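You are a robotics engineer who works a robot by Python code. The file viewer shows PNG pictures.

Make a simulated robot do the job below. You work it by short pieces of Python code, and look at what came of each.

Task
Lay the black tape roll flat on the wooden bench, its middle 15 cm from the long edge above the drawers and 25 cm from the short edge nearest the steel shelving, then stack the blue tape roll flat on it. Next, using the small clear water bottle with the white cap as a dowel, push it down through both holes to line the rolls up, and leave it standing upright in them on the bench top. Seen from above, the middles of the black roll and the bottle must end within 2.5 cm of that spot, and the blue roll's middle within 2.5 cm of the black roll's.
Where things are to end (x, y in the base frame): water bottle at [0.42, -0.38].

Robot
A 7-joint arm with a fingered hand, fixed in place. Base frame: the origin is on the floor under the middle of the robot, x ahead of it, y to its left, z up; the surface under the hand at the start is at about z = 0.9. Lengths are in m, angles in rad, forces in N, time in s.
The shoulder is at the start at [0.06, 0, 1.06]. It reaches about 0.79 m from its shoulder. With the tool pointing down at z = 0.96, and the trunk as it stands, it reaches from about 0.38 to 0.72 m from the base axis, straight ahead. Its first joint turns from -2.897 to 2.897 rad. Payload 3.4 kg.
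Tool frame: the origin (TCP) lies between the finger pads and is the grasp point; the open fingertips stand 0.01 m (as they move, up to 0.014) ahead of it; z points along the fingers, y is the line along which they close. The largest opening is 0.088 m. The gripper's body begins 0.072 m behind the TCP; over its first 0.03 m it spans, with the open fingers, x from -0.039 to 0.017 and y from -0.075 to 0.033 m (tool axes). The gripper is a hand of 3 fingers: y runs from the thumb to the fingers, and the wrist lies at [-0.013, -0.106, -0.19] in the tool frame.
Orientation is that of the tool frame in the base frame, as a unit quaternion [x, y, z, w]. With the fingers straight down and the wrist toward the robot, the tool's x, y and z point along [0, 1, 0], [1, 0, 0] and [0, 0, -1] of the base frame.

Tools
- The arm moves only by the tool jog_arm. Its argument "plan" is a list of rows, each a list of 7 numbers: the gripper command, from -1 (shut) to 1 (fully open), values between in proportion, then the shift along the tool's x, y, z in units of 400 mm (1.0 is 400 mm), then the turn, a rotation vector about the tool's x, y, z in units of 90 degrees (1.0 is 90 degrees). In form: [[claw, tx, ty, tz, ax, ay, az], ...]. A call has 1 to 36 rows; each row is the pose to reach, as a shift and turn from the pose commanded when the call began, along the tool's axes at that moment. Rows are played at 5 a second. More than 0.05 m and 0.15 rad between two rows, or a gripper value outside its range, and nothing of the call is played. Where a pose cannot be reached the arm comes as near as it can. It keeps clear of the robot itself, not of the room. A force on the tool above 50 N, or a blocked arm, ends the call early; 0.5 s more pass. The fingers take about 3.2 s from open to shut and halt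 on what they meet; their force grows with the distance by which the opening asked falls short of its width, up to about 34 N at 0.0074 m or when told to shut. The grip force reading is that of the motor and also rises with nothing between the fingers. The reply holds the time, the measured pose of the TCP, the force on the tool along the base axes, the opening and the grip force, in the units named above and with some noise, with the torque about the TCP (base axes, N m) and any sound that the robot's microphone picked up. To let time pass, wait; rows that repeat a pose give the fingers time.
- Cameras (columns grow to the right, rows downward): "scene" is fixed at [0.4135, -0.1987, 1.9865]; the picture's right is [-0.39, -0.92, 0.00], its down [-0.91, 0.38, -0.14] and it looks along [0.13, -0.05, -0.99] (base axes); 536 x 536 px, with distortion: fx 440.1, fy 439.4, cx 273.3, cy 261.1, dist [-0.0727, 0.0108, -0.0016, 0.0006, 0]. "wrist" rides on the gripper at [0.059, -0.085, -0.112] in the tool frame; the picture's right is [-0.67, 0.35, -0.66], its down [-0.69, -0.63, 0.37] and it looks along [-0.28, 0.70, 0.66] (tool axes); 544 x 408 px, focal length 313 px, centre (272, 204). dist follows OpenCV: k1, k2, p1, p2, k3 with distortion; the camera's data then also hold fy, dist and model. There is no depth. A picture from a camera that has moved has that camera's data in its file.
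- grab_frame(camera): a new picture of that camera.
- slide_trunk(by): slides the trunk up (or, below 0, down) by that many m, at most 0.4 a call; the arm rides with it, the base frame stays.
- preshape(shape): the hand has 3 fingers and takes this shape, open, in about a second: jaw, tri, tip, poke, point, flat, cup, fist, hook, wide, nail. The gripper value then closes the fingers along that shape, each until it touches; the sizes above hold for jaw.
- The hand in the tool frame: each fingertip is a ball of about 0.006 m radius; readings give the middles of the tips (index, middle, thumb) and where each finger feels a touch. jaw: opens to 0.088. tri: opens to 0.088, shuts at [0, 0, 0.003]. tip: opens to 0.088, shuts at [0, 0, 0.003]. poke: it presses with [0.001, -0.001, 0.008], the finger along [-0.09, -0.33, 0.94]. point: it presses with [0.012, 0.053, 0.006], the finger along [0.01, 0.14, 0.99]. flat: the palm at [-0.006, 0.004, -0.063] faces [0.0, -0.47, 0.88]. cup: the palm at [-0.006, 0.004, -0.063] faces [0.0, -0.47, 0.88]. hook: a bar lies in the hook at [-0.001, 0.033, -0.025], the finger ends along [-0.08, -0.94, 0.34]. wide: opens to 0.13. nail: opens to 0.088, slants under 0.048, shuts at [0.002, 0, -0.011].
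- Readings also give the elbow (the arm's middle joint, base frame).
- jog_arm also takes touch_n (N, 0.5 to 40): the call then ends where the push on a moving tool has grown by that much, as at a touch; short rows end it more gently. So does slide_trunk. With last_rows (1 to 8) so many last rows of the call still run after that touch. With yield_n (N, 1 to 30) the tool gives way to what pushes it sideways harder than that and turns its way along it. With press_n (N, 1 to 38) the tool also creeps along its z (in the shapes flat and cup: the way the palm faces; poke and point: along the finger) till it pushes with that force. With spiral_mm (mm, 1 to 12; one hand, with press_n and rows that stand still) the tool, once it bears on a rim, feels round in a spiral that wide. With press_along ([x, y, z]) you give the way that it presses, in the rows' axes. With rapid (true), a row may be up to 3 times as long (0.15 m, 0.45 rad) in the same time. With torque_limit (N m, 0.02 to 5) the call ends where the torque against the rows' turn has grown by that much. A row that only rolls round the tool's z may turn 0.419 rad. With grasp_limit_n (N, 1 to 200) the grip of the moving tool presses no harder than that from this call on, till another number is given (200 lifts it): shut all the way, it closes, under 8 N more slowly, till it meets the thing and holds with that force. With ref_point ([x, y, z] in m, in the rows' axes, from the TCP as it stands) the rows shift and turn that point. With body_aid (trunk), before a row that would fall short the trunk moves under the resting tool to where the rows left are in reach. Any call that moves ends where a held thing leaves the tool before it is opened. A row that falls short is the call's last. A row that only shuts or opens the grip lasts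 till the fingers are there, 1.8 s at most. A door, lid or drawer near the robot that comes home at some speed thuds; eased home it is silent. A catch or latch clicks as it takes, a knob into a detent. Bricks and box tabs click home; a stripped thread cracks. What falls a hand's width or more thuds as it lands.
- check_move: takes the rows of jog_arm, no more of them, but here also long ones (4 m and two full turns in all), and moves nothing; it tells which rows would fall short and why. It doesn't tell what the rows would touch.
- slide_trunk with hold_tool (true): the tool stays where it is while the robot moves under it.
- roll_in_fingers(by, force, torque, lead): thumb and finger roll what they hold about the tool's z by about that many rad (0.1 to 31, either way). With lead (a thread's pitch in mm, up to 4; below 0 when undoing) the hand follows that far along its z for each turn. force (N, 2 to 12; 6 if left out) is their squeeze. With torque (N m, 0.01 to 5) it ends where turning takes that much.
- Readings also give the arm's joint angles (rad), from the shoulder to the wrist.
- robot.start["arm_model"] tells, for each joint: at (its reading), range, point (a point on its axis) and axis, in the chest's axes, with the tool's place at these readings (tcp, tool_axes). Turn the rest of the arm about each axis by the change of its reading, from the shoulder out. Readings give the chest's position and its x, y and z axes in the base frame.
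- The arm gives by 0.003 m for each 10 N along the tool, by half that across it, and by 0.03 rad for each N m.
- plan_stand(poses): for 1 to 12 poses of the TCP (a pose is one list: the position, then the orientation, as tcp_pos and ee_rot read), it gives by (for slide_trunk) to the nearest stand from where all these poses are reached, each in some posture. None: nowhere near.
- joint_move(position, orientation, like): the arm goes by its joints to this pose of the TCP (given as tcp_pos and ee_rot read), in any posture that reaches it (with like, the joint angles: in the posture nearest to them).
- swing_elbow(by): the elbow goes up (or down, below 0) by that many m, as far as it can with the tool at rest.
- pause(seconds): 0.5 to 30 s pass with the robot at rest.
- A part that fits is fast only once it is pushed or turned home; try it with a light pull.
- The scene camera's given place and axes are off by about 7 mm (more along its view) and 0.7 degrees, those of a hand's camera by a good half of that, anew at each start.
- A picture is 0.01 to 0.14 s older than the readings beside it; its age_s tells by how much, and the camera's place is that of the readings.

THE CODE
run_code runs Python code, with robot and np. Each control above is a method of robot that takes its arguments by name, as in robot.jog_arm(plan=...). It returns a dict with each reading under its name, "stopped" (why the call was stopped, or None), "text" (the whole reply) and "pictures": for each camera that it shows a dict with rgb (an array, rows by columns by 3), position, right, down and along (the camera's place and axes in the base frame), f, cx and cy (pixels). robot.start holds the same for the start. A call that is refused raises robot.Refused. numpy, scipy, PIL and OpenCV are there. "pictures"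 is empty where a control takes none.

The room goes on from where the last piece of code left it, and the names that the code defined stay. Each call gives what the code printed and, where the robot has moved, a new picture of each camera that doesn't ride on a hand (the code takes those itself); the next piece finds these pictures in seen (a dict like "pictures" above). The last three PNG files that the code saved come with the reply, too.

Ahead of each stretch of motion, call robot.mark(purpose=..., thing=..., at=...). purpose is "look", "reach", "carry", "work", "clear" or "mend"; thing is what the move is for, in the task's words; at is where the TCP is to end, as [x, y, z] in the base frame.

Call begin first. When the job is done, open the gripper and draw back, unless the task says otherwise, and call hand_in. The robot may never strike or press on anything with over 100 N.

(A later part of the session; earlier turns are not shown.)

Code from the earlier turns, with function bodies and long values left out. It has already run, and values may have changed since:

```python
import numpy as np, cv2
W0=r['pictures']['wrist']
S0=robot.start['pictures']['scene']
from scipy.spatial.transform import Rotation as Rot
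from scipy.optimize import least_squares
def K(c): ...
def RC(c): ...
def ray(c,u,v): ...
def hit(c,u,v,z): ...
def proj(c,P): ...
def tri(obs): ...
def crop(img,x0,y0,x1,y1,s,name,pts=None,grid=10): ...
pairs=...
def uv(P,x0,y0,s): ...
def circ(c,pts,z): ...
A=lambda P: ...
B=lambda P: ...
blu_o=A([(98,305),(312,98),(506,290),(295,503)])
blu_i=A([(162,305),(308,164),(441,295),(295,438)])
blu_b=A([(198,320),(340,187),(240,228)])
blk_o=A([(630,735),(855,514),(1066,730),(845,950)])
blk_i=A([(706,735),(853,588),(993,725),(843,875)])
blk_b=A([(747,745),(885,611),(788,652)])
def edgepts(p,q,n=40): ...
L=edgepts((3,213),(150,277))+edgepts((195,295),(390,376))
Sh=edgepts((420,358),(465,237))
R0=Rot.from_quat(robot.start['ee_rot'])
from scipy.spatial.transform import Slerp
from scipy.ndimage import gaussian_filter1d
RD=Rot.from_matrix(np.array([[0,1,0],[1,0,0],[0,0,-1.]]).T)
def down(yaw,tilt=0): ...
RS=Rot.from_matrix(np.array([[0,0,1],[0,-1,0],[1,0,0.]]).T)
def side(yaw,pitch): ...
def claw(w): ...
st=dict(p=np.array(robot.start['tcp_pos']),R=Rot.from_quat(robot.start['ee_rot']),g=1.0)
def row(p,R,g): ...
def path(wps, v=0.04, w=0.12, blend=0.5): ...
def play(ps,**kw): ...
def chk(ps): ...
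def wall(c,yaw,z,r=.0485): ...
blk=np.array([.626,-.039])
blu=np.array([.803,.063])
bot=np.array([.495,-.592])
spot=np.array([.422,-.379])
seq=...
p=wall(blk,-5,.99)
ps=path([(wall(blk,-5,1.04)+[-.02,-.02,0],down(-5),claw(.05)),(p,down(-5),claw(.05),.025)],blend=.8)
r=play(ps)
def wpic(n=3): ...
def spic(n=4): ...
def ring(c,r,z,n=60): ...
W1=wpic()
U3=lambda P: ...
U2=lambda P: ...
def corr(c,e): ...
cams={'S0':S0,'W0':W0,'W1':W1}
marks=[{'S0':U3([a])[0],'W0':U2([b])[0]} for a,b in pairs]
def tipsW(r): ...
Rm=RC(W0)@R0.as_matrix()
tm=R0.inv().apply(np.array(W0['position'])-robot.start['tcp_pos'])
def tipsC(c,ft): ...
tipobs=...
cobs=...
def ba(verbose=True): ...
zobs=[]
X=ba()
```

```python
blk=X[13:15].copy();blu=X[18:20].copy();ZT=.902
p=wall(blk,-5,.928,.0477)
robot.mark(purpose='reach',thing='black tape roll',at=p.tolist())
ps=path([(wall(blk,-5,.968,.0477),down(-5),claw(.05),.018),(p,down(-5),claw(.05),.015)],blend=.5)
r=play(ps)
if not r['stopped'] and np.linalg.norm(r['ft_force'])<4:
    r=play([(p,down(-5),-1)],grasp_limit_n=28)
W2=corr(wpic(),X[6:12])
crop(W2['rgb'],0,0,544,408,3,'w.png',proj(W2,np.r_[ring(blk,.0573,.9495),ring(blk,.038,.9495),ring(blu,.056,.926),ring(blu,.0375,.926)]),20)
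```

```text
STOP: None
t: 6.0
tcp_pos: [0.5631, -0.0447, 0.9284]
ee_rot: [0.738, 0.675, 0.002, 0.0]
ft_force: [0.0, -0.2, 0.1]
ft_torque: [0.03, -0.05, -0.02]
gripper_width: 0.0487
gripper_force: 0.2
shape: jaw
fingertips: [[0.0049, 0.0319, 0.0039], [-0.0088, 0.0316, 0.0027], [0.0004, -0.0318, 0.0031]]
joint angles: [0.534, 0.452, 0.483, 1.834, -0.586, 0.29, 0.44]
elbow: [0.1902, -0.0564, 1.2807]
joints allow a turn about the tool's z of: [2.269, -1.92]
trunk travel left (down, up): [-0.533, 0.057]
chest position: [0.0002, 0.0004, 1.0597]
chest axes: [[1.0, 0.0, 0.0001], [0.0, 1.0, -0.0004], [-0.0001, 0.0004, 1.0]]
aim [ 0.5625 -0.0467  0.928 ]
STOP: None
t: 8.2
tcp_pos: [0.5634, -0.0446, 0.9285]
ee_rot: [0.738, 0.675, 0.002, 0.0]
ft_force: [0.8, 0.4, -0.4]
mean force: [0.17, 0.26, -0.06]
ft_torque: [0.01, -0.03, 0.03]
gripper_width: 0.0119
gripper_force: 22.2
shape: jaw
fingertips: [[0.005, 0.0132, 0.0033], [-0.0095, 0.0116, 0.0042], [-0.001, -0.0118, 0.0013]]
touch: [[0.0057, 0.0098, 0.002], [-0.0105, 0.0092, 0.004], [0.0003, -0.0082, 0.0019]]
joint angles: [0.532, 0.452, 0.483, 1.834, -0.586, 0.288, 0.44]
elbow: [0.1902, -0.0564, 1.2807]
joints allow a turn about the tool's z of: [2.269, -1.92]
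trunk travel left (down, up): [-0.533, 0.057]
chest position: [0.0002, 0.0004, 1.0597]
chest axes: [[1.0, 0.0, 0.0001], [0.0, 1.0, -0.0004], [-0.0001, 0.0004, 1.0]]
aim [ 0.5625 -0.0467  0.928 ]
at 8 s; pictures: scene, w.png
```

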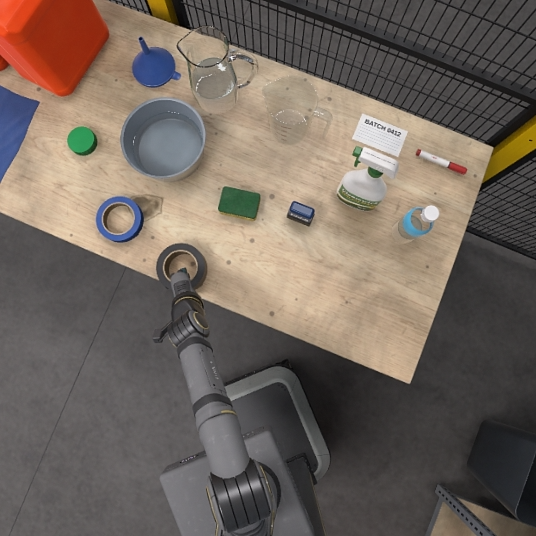

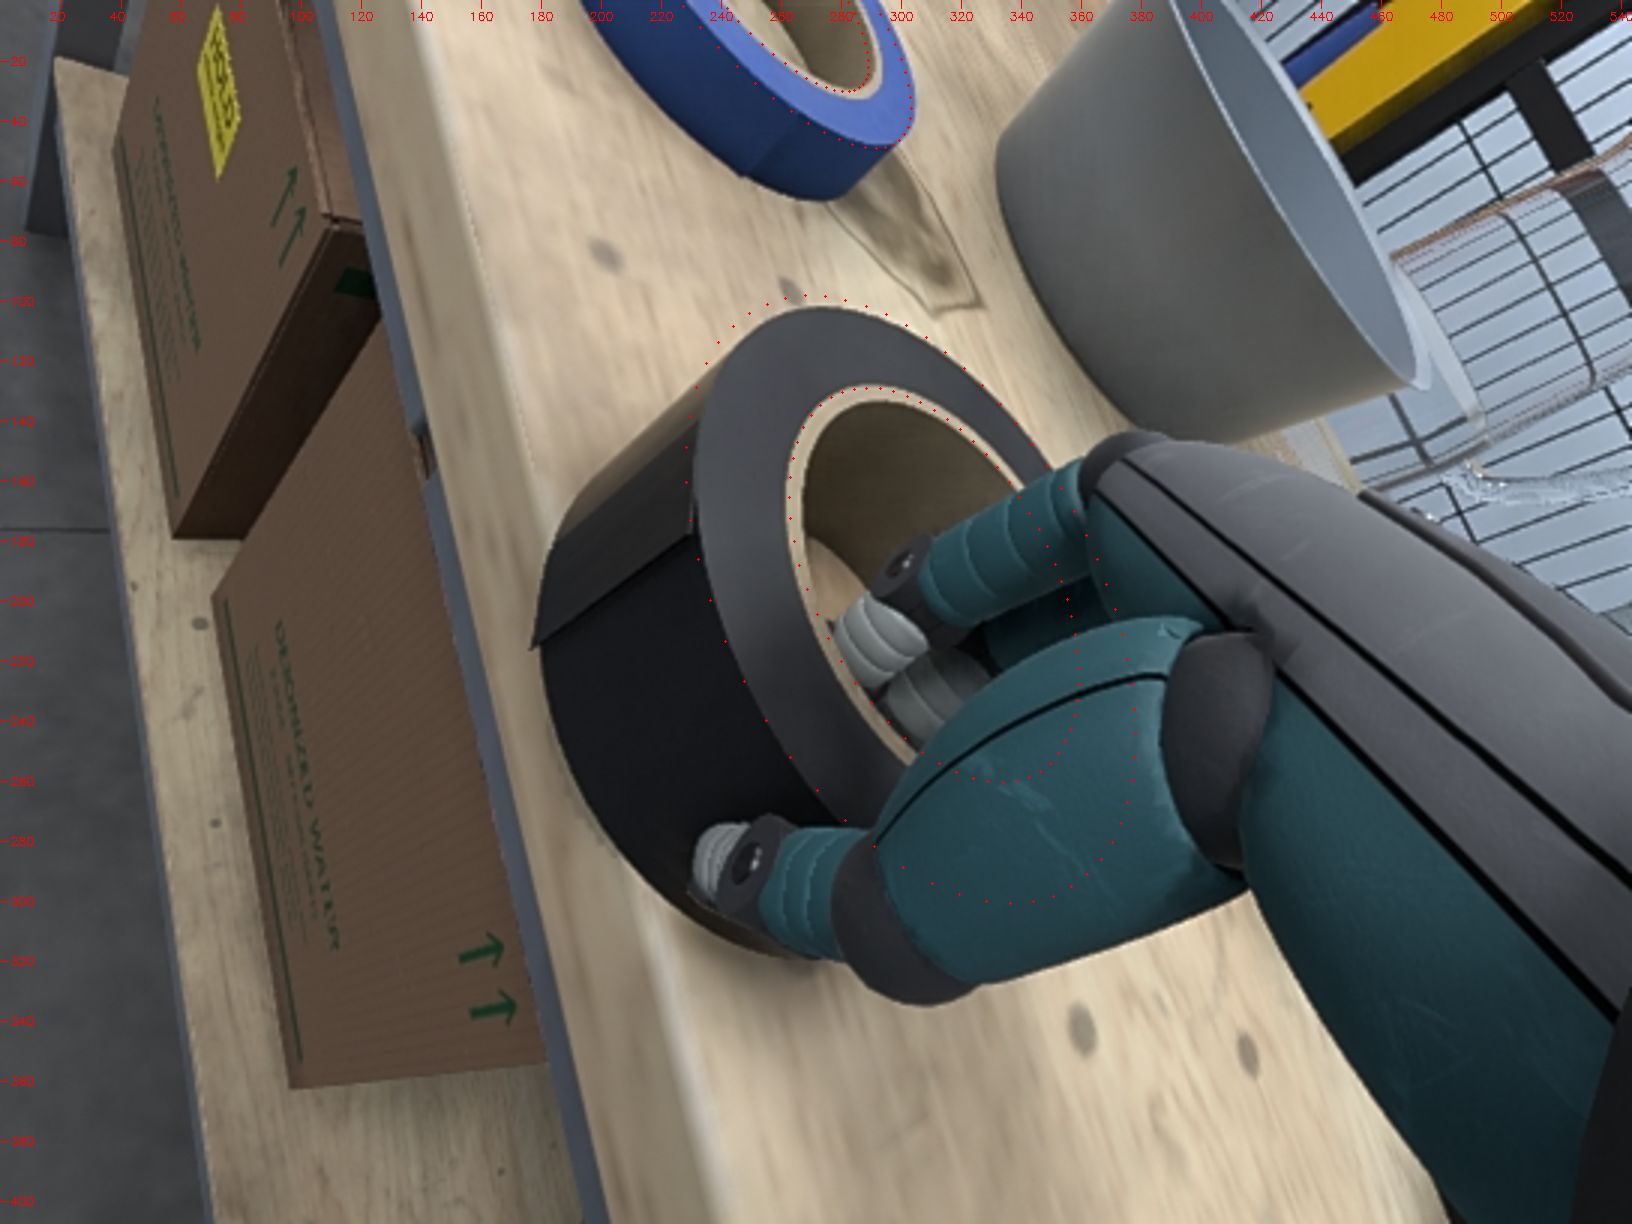

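```python
Sc=corr(S0,X[:6]);ls=[]
for E in (L,Sh):
    P=np.array([hit(Sc,u,v,ZT)[:2] for u,v in E]);m=P.mean(0);d=np.linalg.svd(P-m)[2];n=d[1]*np.sign(d[1]@(np.array([.42,-.38])-m));ls.append((m,n))
sp=np.linalg.solve([ls[0][1],ls[1][1]],[ls[0][1]@ls[0][0]+.15,ls[1][1]@ls[1][0]+.25]);print('spot by edges',sp)
spot=(sp+[.42,-.38])/2;print(spot)
pe=wall(spot,-40,.928,.0477)
robot.mark(purpose='carry',thing='black tape roll',at=pe.tolist())
ps=path([(st['p']+[0,-.004,.045],down(-5),-1,.018),(pe+[0,0,.05],down(-40),-1,.033),(pe+[0,0,.025],down(-40),-1,.015)],blend=.8)
r=play(ps)
W3=corr(wpic(),X[6:12])
crop(W3['rgb'],0,0,544,408,3,'w.png',proj(W3,np.r_[ring(spot,.0573,.9495+.025),ring(spot,.038,.9495+.025),ring(spot,.0573,.903+.025)]),20)
```

```text
spot by edges [ 0.4233 -0.3798]
[ 0.4217 -0.3799]
STOP: None
t: 12.4
tcp_pos: [0.3892, -0.3484, 0.952]
ee_rot: [0.906, 0.424, 0.0, 0.0]
ft_force: [0.6, 0.1, -1.5]
ft_torque: [0.03, 0.06, 0.03]
gripper_width: 0.009
gripper_force: 28.1
shape: jaw
fingertips: [[0.0107, 0.0061, 0.0016], [-0.006, 0.0145, 0.0048], [-0.0109, -0.0098, 0.0011]]
touch: [[0.0109, 0.0024, 0.0009], [-0.0087, 0.0126, 0.0038], [-0.009, -0.0063, 0.0013]]
joint angles: [1.358, 0.325, 0.539, 1.927, -0.155, 0.298, -0.068]
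elbow: [0.0989, -0.1048, 1.2977]
joints allow a turn about the tool's z of: [2.618, -2.094]
trunk travel left (down, up): [-0.533, 0.057]
chest position: [-0.0001, -0.0001, 1.0599]
chest axes: [[1.0, 0.0, 0.0003], [0.0, 1.0, 0.0001], [-0.0003, -0.0001, 1.0]]
aim [ 0.3851 -0.3492  0.953 ]
at 12 s; pictures: scene, w.png
```

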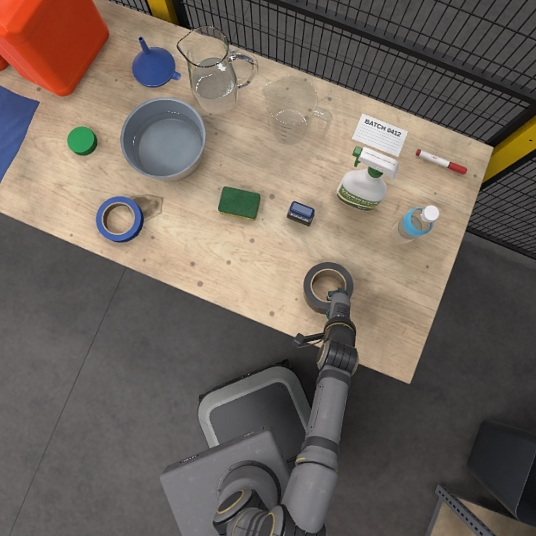

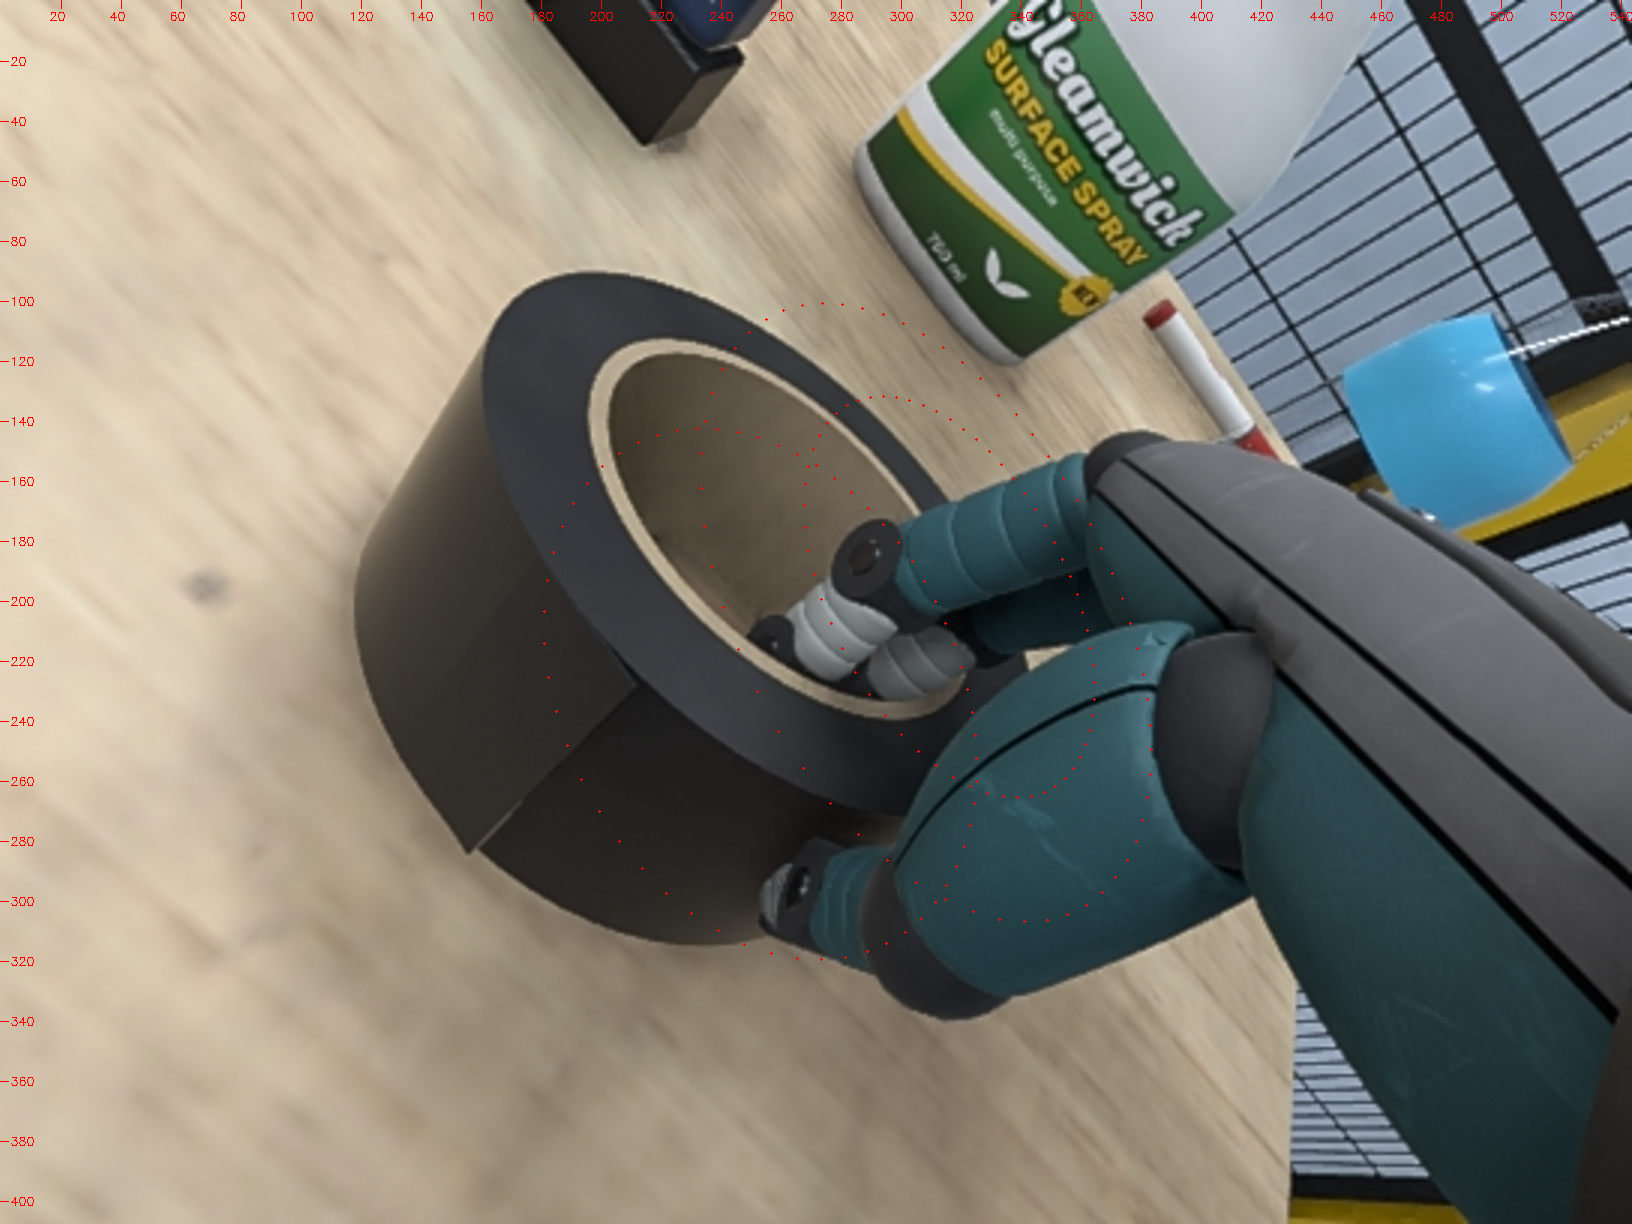

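```python
def fitroll(obs,c0,h,ro,ri):
    # obs: (cam,'o'/'i',top,pts); returns middle, normal
    def f(x):
        n=np.array([x[3],x[4],1]);n/=np.linalg.norm(n);res=[]
        for c,w,top,pts in obs:
            C=x[:3]+n*h*(top-.5)
            for u,v in pts:
                d=ray(c,u,v);o=c['position'];P=o+d*((C-o)@n)/(d@n);res.append(np.linalg.norm(P-C)-(ro if w=='o' else ri))
        return np.array(res)*1e3
    s=least_squares(f,[*c0,0,0],x_scale=.01);print('rms mm',np.sqrt(np.mean(s.fun**2)));n=np.r_[s.x[3:],1];return s.x[:3],n/np.linalg.norm(n)
obs=[(W3,'o',1,U3([(595,271),(482,375),(540,555),(640,682),(780,783),(720,305),(860,405),(940,495)])),(W3,'i',1,U3([(675,352),(608,420),(680,575),(800,677),(900,702),(800,404),(900,498)])),(W3,'o',0,U3([(355,600),(400,750),(570,910),(710,945)]))]
C,n=fitroll(obs,[*spot,.95],.047,.0573,.038);print(C,n,np.degrees(np.arccos(n[2])))
print('lowest',C[2]-.0235*n[2]-.0573*np.hypot(n[0],n[1]))
S3=corr(spic(),X[:6])
crop(S3['rgb'],285,245,385,335,10,'a.png',proj(S3,np.r_[ring(C[:2]+n[:2]*.0235,.0573,C[2]+.0235)]))
```

```text
rms mm 0.4377518882039969
[ 0.4309 -0.3538  0.9385] [ 0.2308 -0.039   0.9722] 13.53694578858618
lowest 0.902236834255418
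at 12 s; pictures: a.png
```

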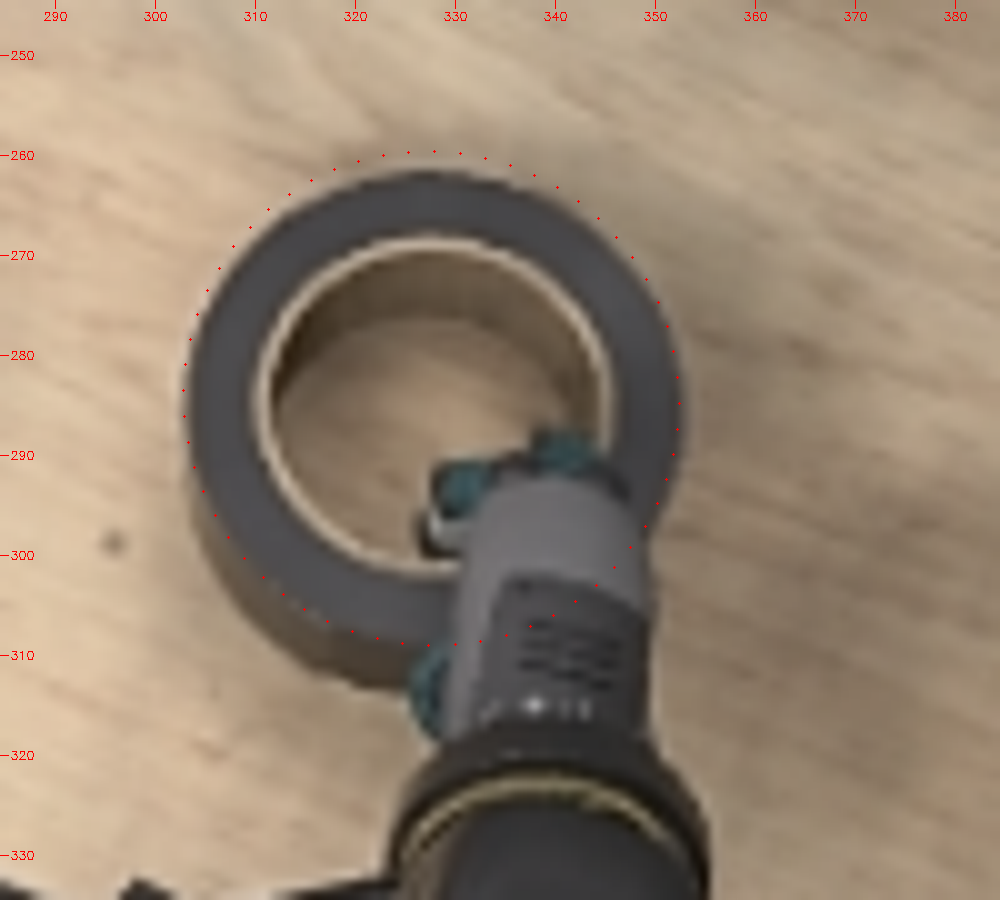

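```python
def sync():
    c=wpic(5);M=RC(c);R=Rot.from_matrix(M.T@Rm);p=c['position']-R.apply(tm);print('sync',p,p-st['p'],(R*st['R'].inv()).as_rotvec());st.update(p=p,R=R)
sync()
def level(n): a=np.cross(n,[0,0,1]);return Rot.from_rotvec(a/np.linalg.norm(a)*np.arccos(n[2]))
Rl=level(n);Rn=Rl*st['R'];pe=np.r_[spot,.9255]+Rl.apply(st['p']-C);print(pe)
robot.mark(purpose='carry',thing='black tape roll',at=pe.tolist())
ps=path([(pe+[0,0,.012],Rn,-1,.012),(pe+[0,0,-.002],Rn,-1,.005)],w=.06,blend=.5)
r=play(ps,touch_n=5)
W4=corr(wpic(),X[6:12])
crop(W4['rgb'],0,0,544,408,3,'w.png',proj(W4,np.r_[ring(spot,.0573,.9495),ring(spot,.038,.9495),ring(spot,.0573,.9025)]),20)
```

```text
sync [ 0.3887 -0.3475  0.9521] [ 0.0035  0.0017 -0.0009] [-0.0035  0.0006  0.0004]
[ 0.3774 -0.3733  0.9287]
STOP: None
t: 14.7
tcp_pos: [0.3742, -0.3745, 0.9281]
ee_rot: [0.899, 0.421, 0.097, 0.069]
ft_force: [1.6, 1.0, 2.3]
ft_torque: [0.11, 0.09, -0.05]
gripper_width: 0.0115
gripper_force: 27.7
shape: jaw
fingertips: [[0.0029, 0.0141, 0.0032], [-0.0127, 0.0096, 0.0024], [0.0014, -0.01, 0.0022]]
touch: [[0.0032, 0.0111, 0.0022], [-0.012, 0.007, 0.0025], [-0.0002, -0.0072, 0.0037]]
joint angles: [1.859, 0.546, 0.942, 2.035, -0.03, -0.003, -0.403]
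elbow: [0.0434, -0.1557, 1.2709]
joints allow a turn about the tool's z of: [0.175, -3.142]
trunk travel left (down, up): [-0.533, 0.057]
chest position: [-0.0012, -0.0002, 1.0598]
chest axes: [[1.0, 0.0, 0.0007], [0.0, 1.0, 0.0], [-0.0007, 0.0, 1.0]]
aim [ 0.3774 -0.3733  0.9267]
at 15 s; pictures: scene, w.png
```

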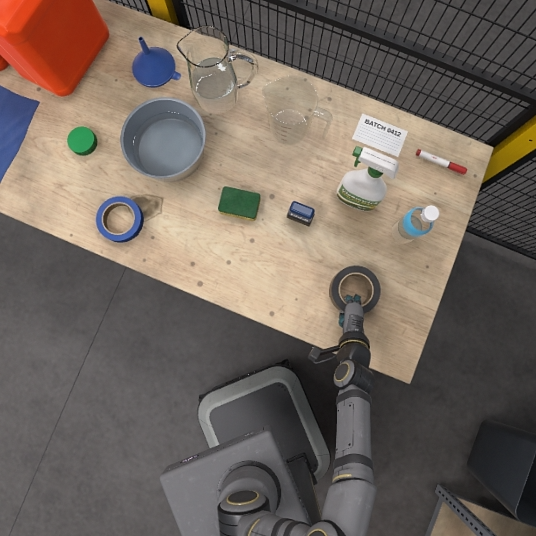

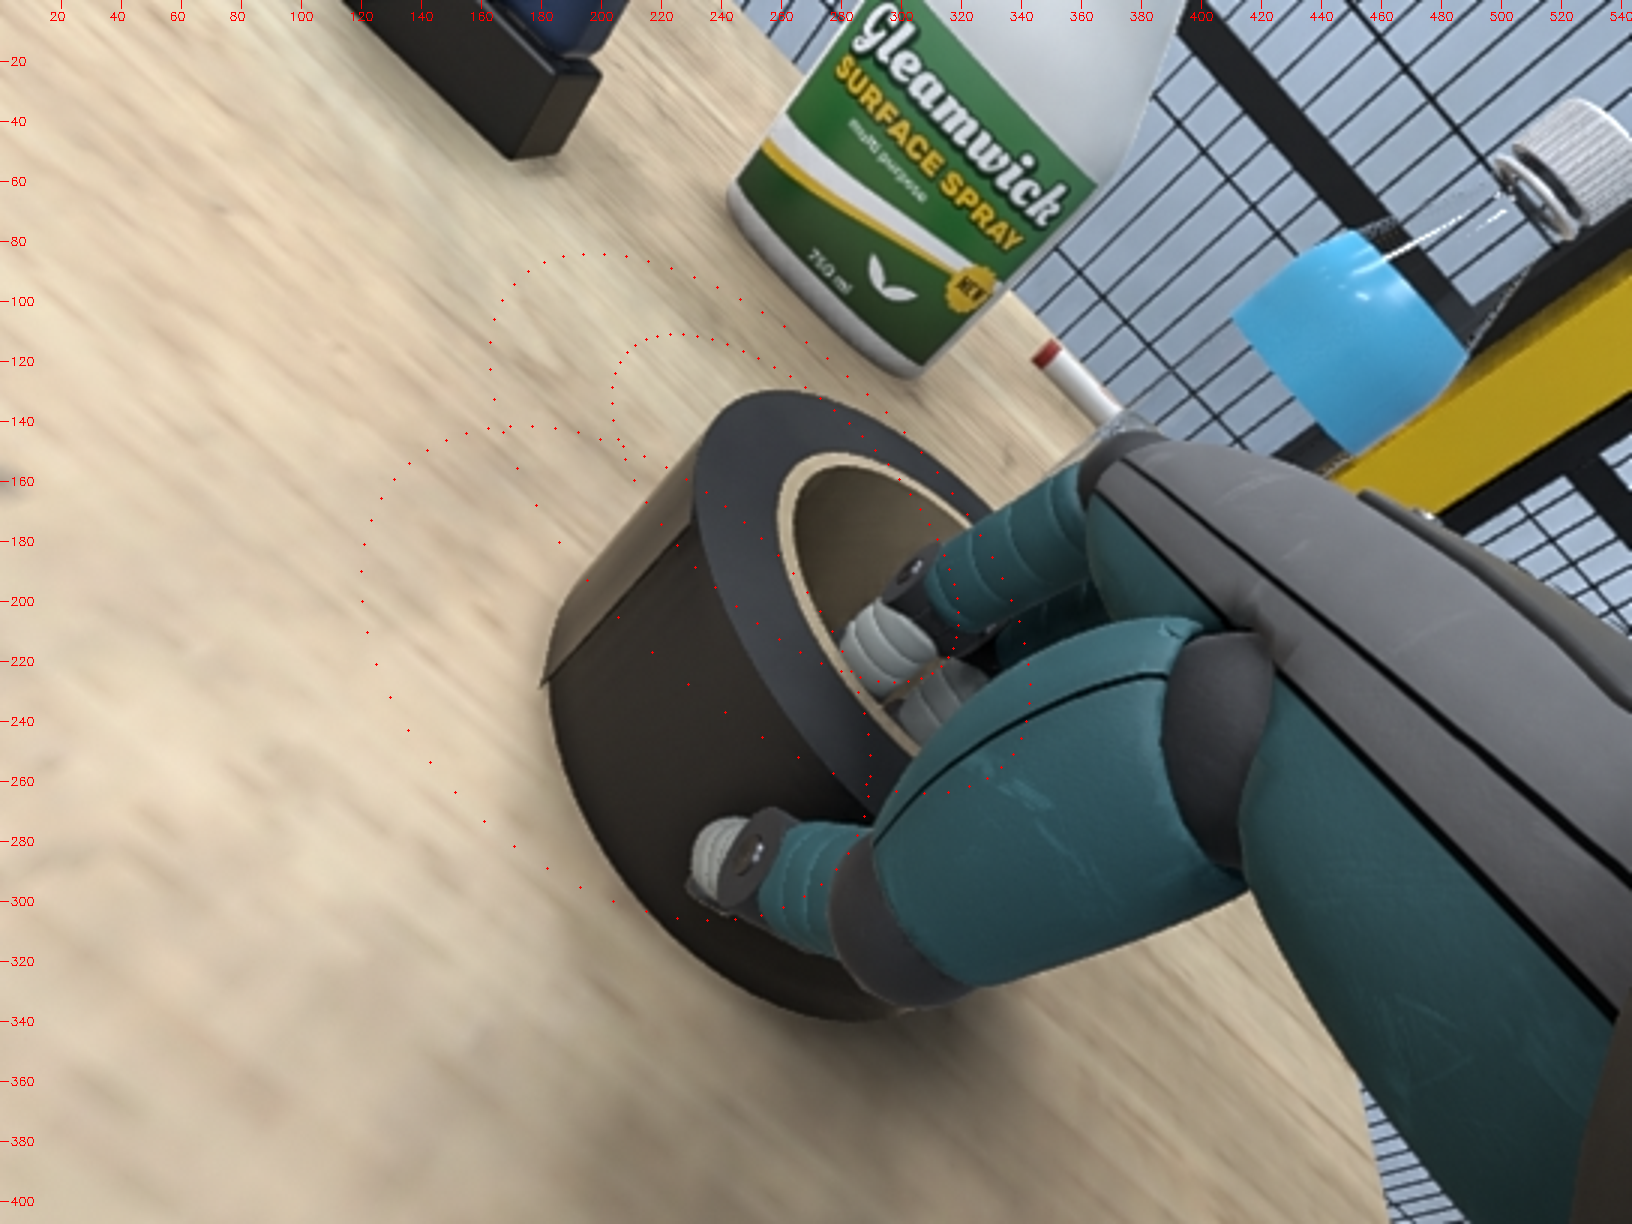

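```python
obs=[(W4,'o',1,U3([(785,390),(693,500),(720,610),(790,728),(865,820),(900,428),(980,495)])),(W4,'i',1,U3([(845,465),(794,525),(820,618),(905,730),(915,488),(960,520)])),(W4,'o',0,U3([(549,690),(590,835),(720,975),(850,1021)]))]
C,n=fitroll(obs,[*spot,.93],.047,.0573,.038);print(C,n,np.degrees(np.arccos(n[2])))
S4=corr(spic(),X[:6])
crop(S4['rgb'],305,245,405,335,10,'a.png',proj(S4,np.r_[ring(C[:2]+n[:2]*.0235,.0573,C[2]+.0235),ring(spot,.003,.949)]))
sync()
```

```text
rms mm 0.7057500737946937
[ 0.4003 -0.4101  0.9253] [-0.0103  0.0051  0.9999] 0.6564798623452016
sync [ 0.3741 -0.3727  0.9274] [-0.0033  0.0006  0.0007] [ 0.001  -0.0001  0.0013]
at 15 s; pictures: a.png
```

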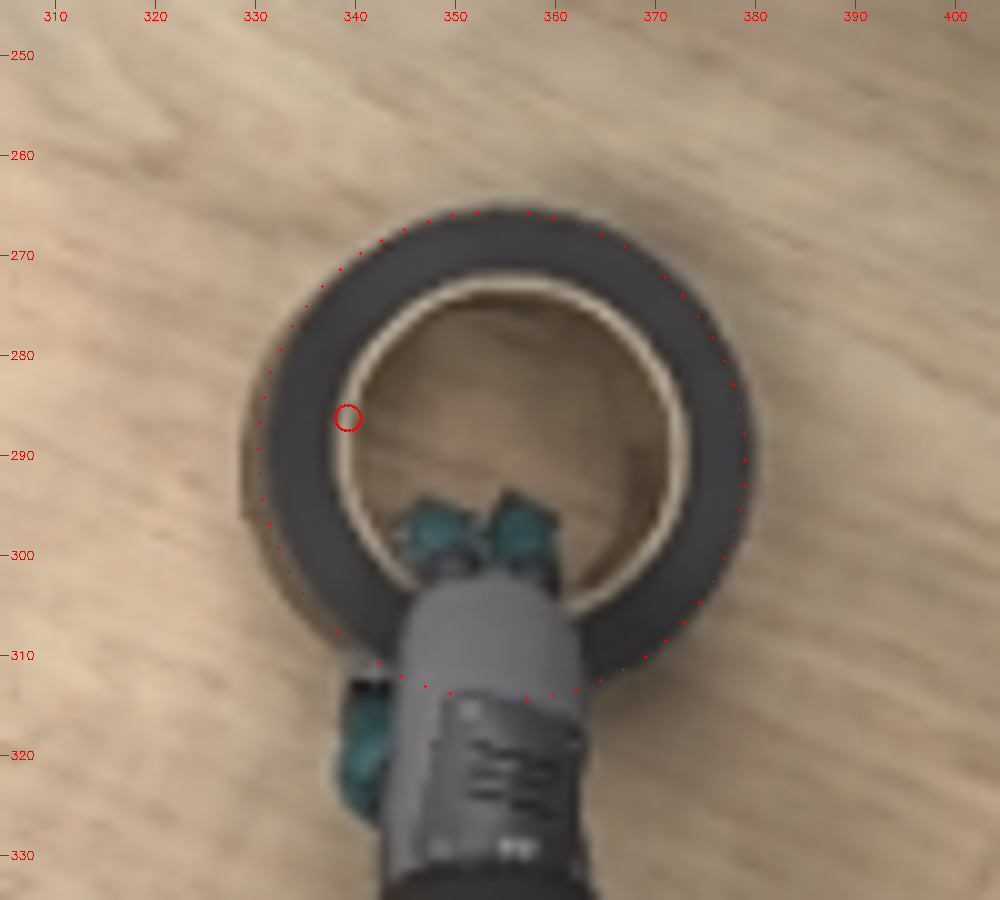

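```python
d=np.r_[spot-C[:2],0];pe=st['p']+d;Rn=st['R']
ps=path([(st['p']+[0,0,.016],Rn,-1,.008),(pe+[0,0,.016],Rn,-1,.012),(pe+[0,0,.0005],Rn,-1,.006)],blend=.45)
chk(ps)
robot.mark(purpose='mend',thing='black tape roll',at=pe.tolist())
r=play(ps)
W4=corr(wpic(),X[6:12]);S4=corr(spic(),X[:6])
crop(W4['rgb'],0,0,544,408,2,'w.png',proj(W4,np.r_[ring(spot,.0573,.949),ring(spot,.038,.949),ring(spot,.0573,.902)]),20)
crop(S4['rgb'],290,245,390,335,10,'a.png',proj(S4,np.r_[ring(spot,.0573,.949),ring(spot,.003,.949)]))
```

```text
every row is in reach
fingertips at the last pose, as now bent (base frame): [[0.409, -0.351, 0.928], [0.397, -0.359, 0.926], [0.39, -0.336, 0.924]]
STOP: None
t: 17.1
tcp_pos: [0.3971, -0.3434, 0.93]
ee_rot: [0.899, 0.421, 0.098, 0.068]
ft_force: [-0.4, 0.1, 2.2]
ft_torque: [0.06, 0.05, -0.03]
gripper_width: 0.0105
gripper_force: 27.9
shape: jaw
fingertips: [[0.007, 0.0134, 0.0033], [-0.0124, 0.009, 0.0017], [0.0015, -0.0128, 0.0023]]
touch: [[0.008, 0.011, 0.0033], [-0.0136, 0.0059, 0.0026], [0.0006, -0.01, 0.0033]]
joint angles: [1.726, 0.459, 0.883, 2.093, 0.03, -0.058, -0.342]
elbow: [0.0659, -0.1364, 1.2842]
joints allow a turn about the tool's z of: [0.175, -3.316]
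trunk travel left (down, up): [-0.533, 0.057]
chest position: [-0.0012, -0.0003, 1.0598]
chest axes: [[1.0, 0.0, 0.0008], [0.0, 1.0, 0.0], [-0.0008, 0.0, 1.0]]
aim [ 0.3955 -0.3426  0.9279]
at 17 s; pictures: scene, w.png, a.png
```

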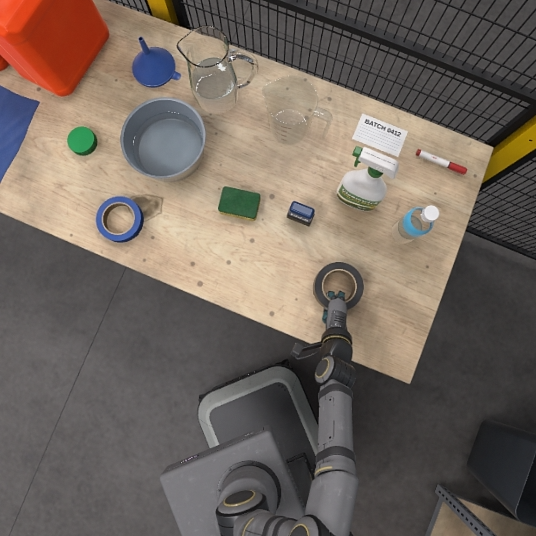

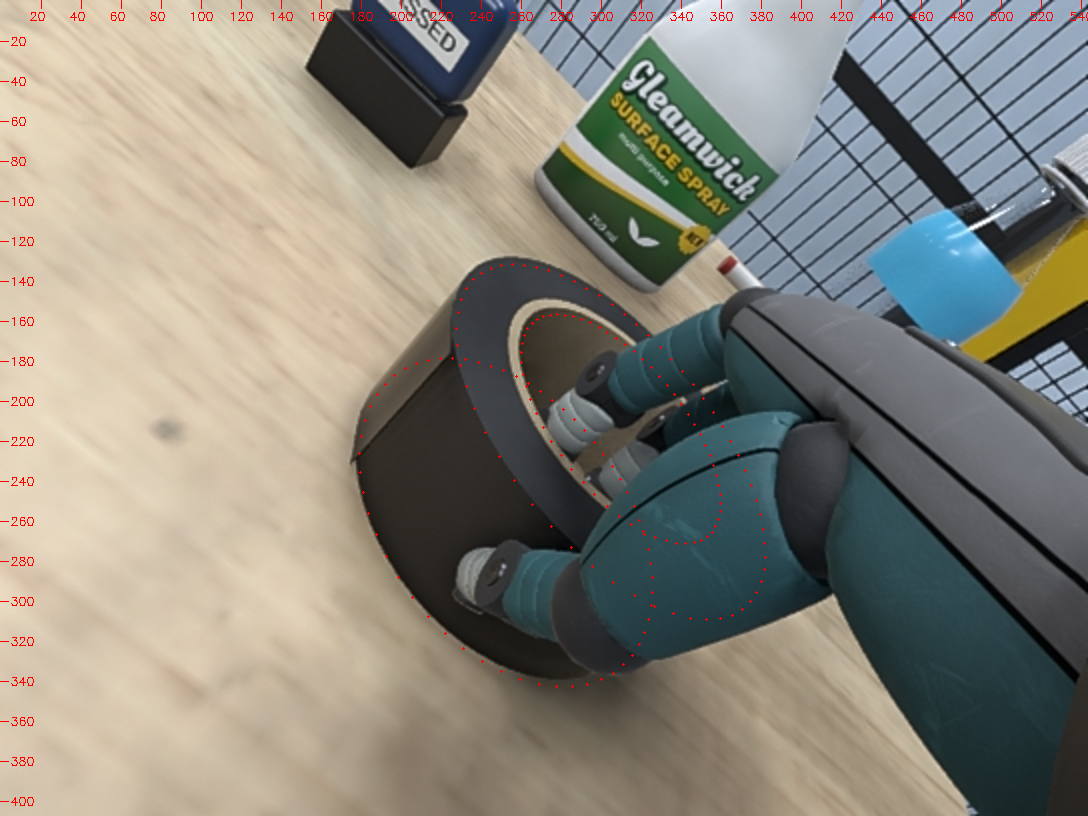

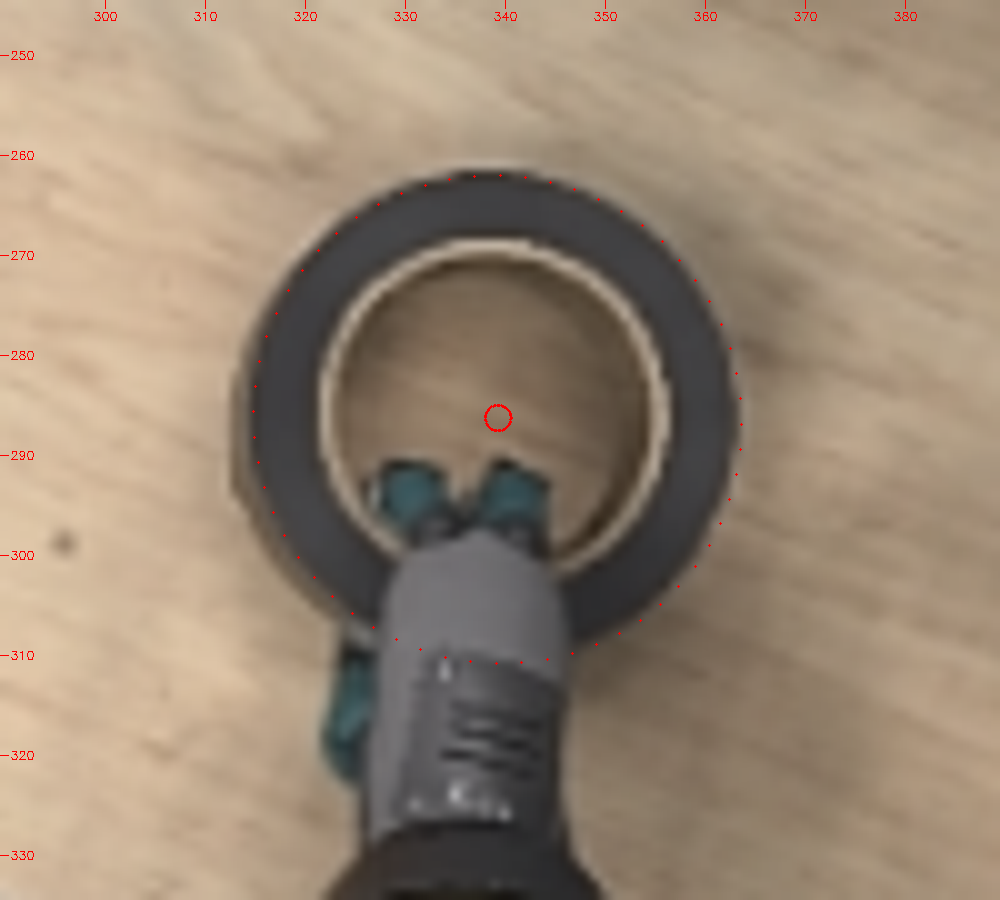

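```python
g=claw(.042)
up=st['p']+[0,0,.07]
robot.mark(purpose='clear',thing='black tape roll',at=up.tolist())
r=play([(st['p'],st['R'],g)])
pb=wall(blu,4,.958,.0468)
ps=path([(up,st['R'],g,.022),(pb+[-.03,-.03,.04],down(4,8),g,.04),(pb,down(4,8),g,.02)],blend=.7)
chk(ps)
if r['gripper_width']>.035:
    robot.mark(purpose='reach',thing='blue tape roll',at=pb.tolist())
    r=play(ps)
W5=corr(wpic(),X[6:12]);S5=corr(spic(),X[:6])
crop(W5['rgb'],0,0,544,408,3,'w.png',proj(W5,np.r_[ring(blu,.056,.926),ring(blu,.0375,.926),ring(blu,.056,.9025)]),20)
crop(S5['rgb'],290,245,390,335,10,'a.png',proj(S5,np.r_[ring(spot,.0573,.949),ring(spot,.003,.949)]))
```

```text
STOP: None
t: 18.7
tcp_pos: [0.3956, -0.3435, 0.929]
ee_rot: [0.899, 0.421, 0.098, 0.068]
ft_force: [-0.2, -0.3, -0.1]
mean force: [-0.11, -0.22, 0.71]
ft_torque: [0.01, 0.01, 0.05]
gripper_width: 0.0425
gripper_force: 0.1
shape: jaw
fingertips: [[0.0055, 0.0274, 0.0029], [-0.0088, 0.0266, 0.0032], [-0.0003, -0.0284, 0.0024]]
joint angles: [1.731, 0.463, 0.885, 2.096, 0.028, -0.061, -0.342]
elbow: [0.0652, -0.1387, 1.2841]
joints allow a turn about the tool's z of: [0.175, -3.316]
trunk travel left (down, up): [-0.533, 0.057]
chest position: [-0.0011, -0.0003, 1.0597]
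chest axes: [[1.0, 0.0, 0.0006], [0.0, 1.0, 0.0001], [-0.0006, -0.0001, 1.0]]
aim [ 0.3955 -0.3426  0.9279]
every row is in reach
fingertips at the last pose, as now bent (base frame): [[0.765, 0.053, 0.961], [0.766, 0.038, 0.961], [0.711, 0.043, 0.954]]
STOP: None
t: 23.7
tcp_pos: [0.7408, 0.0453, 0.9608]
ee_rot: [0.683, 0.728, 0.049, 0.046]
ft_force: [-0.1, -0.6, -0.2]
ft_torque: [-0.04, 0.0, -0.02]
gripper_width: 0.0424
gripper_force: 0.0
shape: jaw
fingertips: [[0.0055, 0.0274, 0.0029], [-0.0088, 0.0266, 0.0032], [0.001, -0.0265, 0.002]]
joint angles: [0.112, 1.04, 0.386, 0.773, -0.456, 0.595, 0.168]
elbow: [0.2996, -0.0154, 1.1628]
joints allow a turn about the tool's z of: [0.698, -0.349]
trunk travel left (down, up): [-0.533, 0.057]
chest position: [-0.0002, -0.001, 1.06]
chest axes: [[1.0, 0.0, -0.0002], [0.0, 1.0, -0.0005], [0.0002, 0.0005, 1.0]]
aim [0.7362 0.0466 0.958 ]
at 24 s; pictures: scene, w.png, a.png
```

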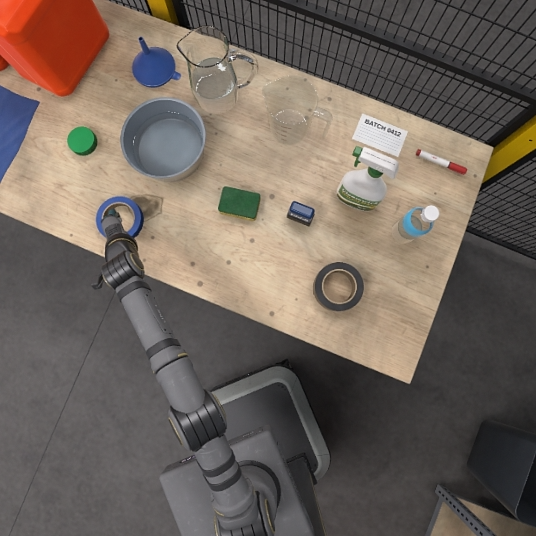

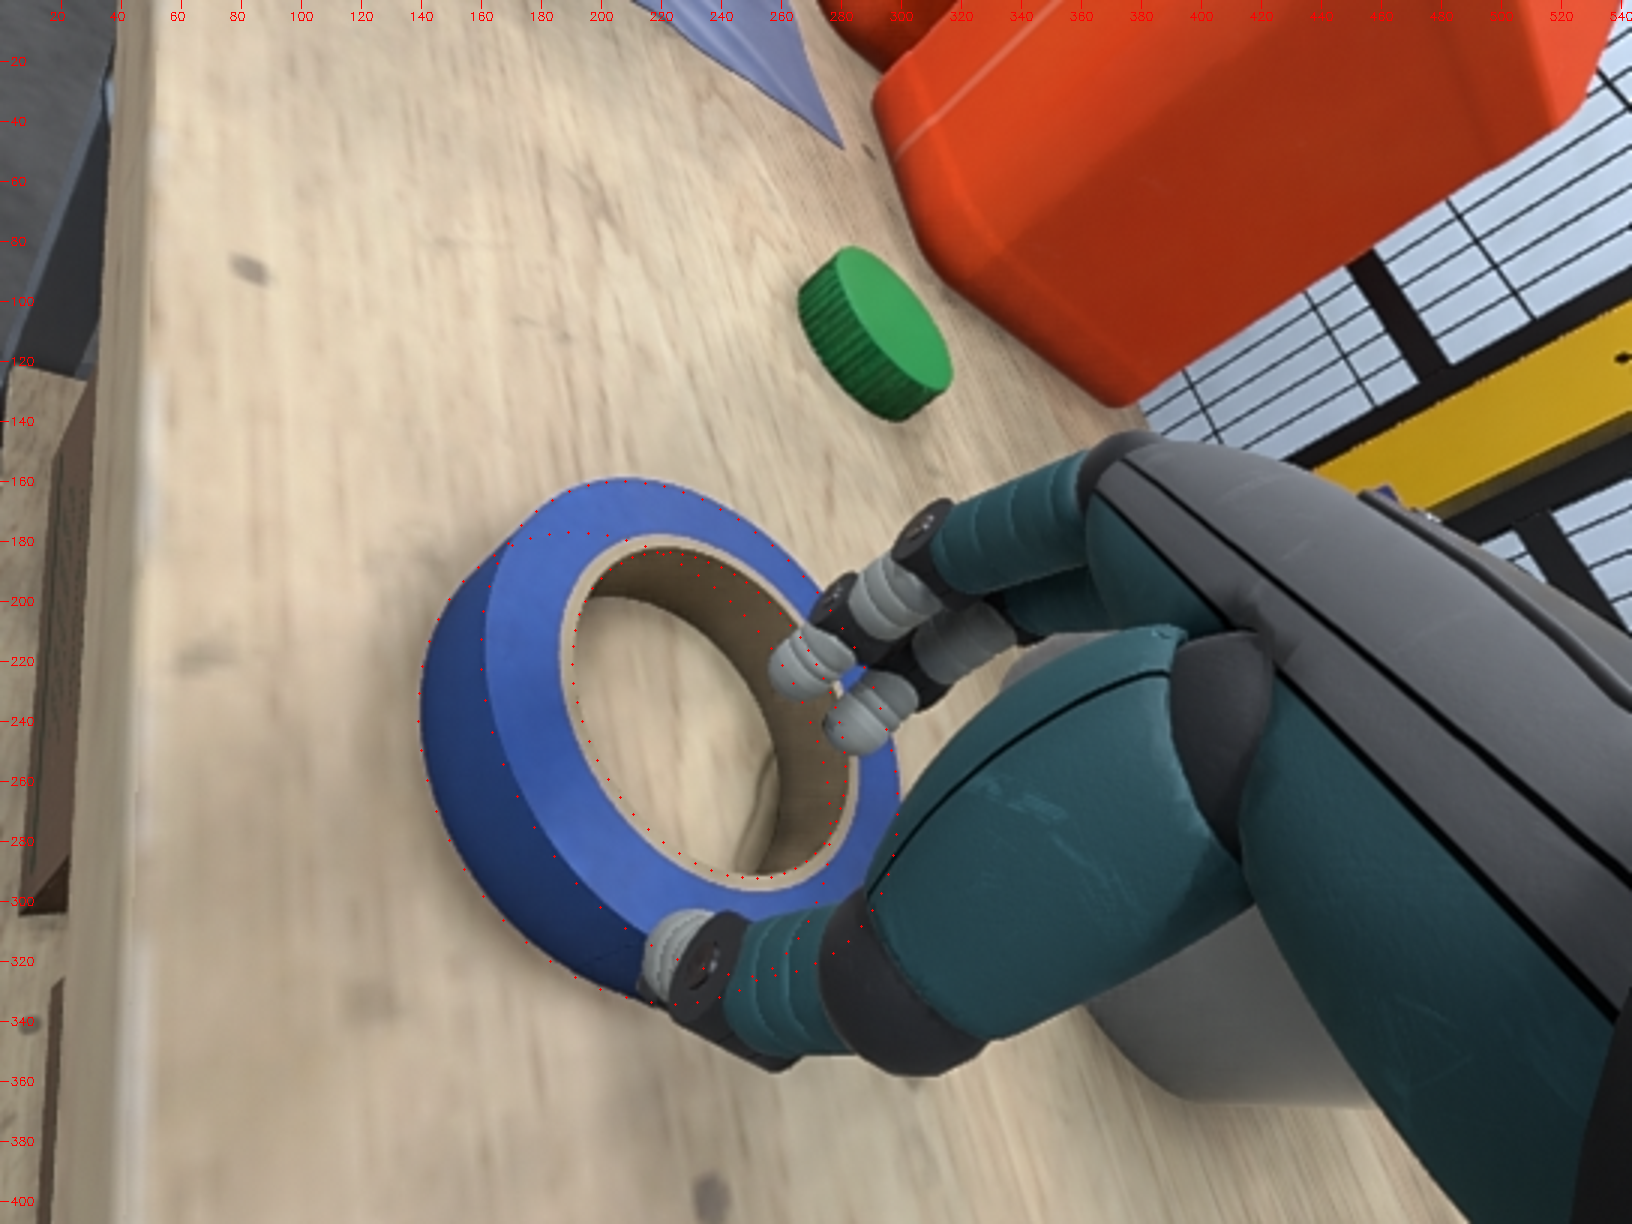

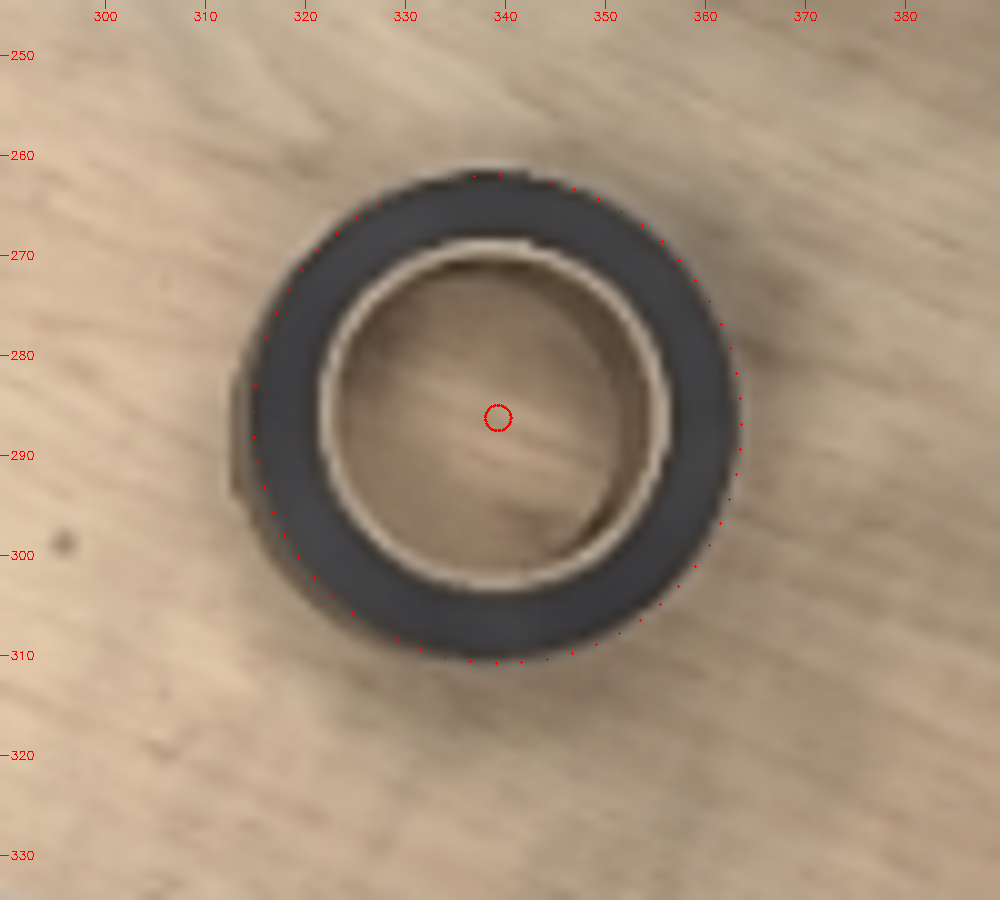

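```python
sync()
p=wall(blu+[.0005,0],4,.9175,.0468)
robot.mark(purpose='reach',thing='blue tape roll',at=p.tolist())
r=play(path([(p+[0,0,.025],down(4,8),g,.014),(p,down(4,8),g,.010)],blend=.45))
if not r['stopped'] and np.linalg.norm(r['ft_force'])<4:
    r=play([(p,down(4,8),-1)],grasp_limit_n=15)
W6=corr(wpic(),X[6:12])
crop(W6['rgb'],0,0,544,408,3,'w.png',proj(W6,np.r_[ring(blu,.056,.926),ring(blu,.0375,.926),ring(blu,.056,.9025)]),20)
```

```text
sync [0.7385 0.0467 0.9612] [0.0023 0.0001 0.0032] [-0.0014  0.0033 -0.008 ]
STOP: None
t: 25.3
tcp_pos: [0.7368, 0.0454, 0.9179]
ee_rot: [0.679, 0.731, 0.056, 0.043]
ft_force: [-0.8, 0.4, -0.6]
ft_torque: [-0.03, 0.01, 0.01]
gripper_width: 0.0424
gripper_force: 0.0
shape: jaw
fingertips: [[0.0055, 0.0274, 0.0029], [-0.0088, 0.0266, 0.0032], [0.001, -0.0265, 0.002]]
joint angles: [0.122, 1.072, 0.361, 0.862, -0.459, 0.471, 0.185]
elbow: [0.3055, -0.019, 1.155]
joints allow a turn about the tool's z of: [0.698, -0.524]
trunk travel left (down, up): [-0.533, 0.057]
chest position: [-0.0001, -0.001, 1.06]
chest axes: [[1.0, 0.0, -0.0002], [0.0, 1.0, -0.0005], [0.0002, 0.0005, 1.0]]
aim [0.7367 0.0466 0.9175]
STOP: None
t: 27.5
tcp_pos: [0.7368, 0.0453, 0.9179]
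ee_rot: [0.679, 0.731, 0.055, 0.043]
ft_force: [-0.4, -1.0, 0.5]
mean force: [0.03, 0.12, 0.25]
ft_torque: [0.05, 0.01, 0.0]
gripper_width: 0.0138
gripper_force: 10.4
shape: jaw
fingertips: [[0.0047, 0.0092, 0.003], [-0.0096, 0.0113, 0.0036], [-0.0002, -0.0139, 0.0024]]
touch: [[0.0058, 0.0054, 0.0026], [-0.0096, 0.0077, 0.0025], [0.0007, -0.0106, 0.0018]]
joint angles: [0.122, 1.072, 0.361, 0.862, -0.459, 0.471, 0.185]
elbow: [0.3055, -0.019, 1.155]
joints allow a turn about the tool's z of: [0.698, -0.524]
trunk travel left (down, up): [-0.533, 0.057]
chest position: [-0.0001, -0.0011, 1.06]
chest axes: [[1.0, 0.0, -0.0003], [0.0, 1.0, -0.0005], [0.0003, 0.0005, 1.0]]
aim [0.7367 0.0466 0.9175]
at 27 s; pictures: scene, w.png
```

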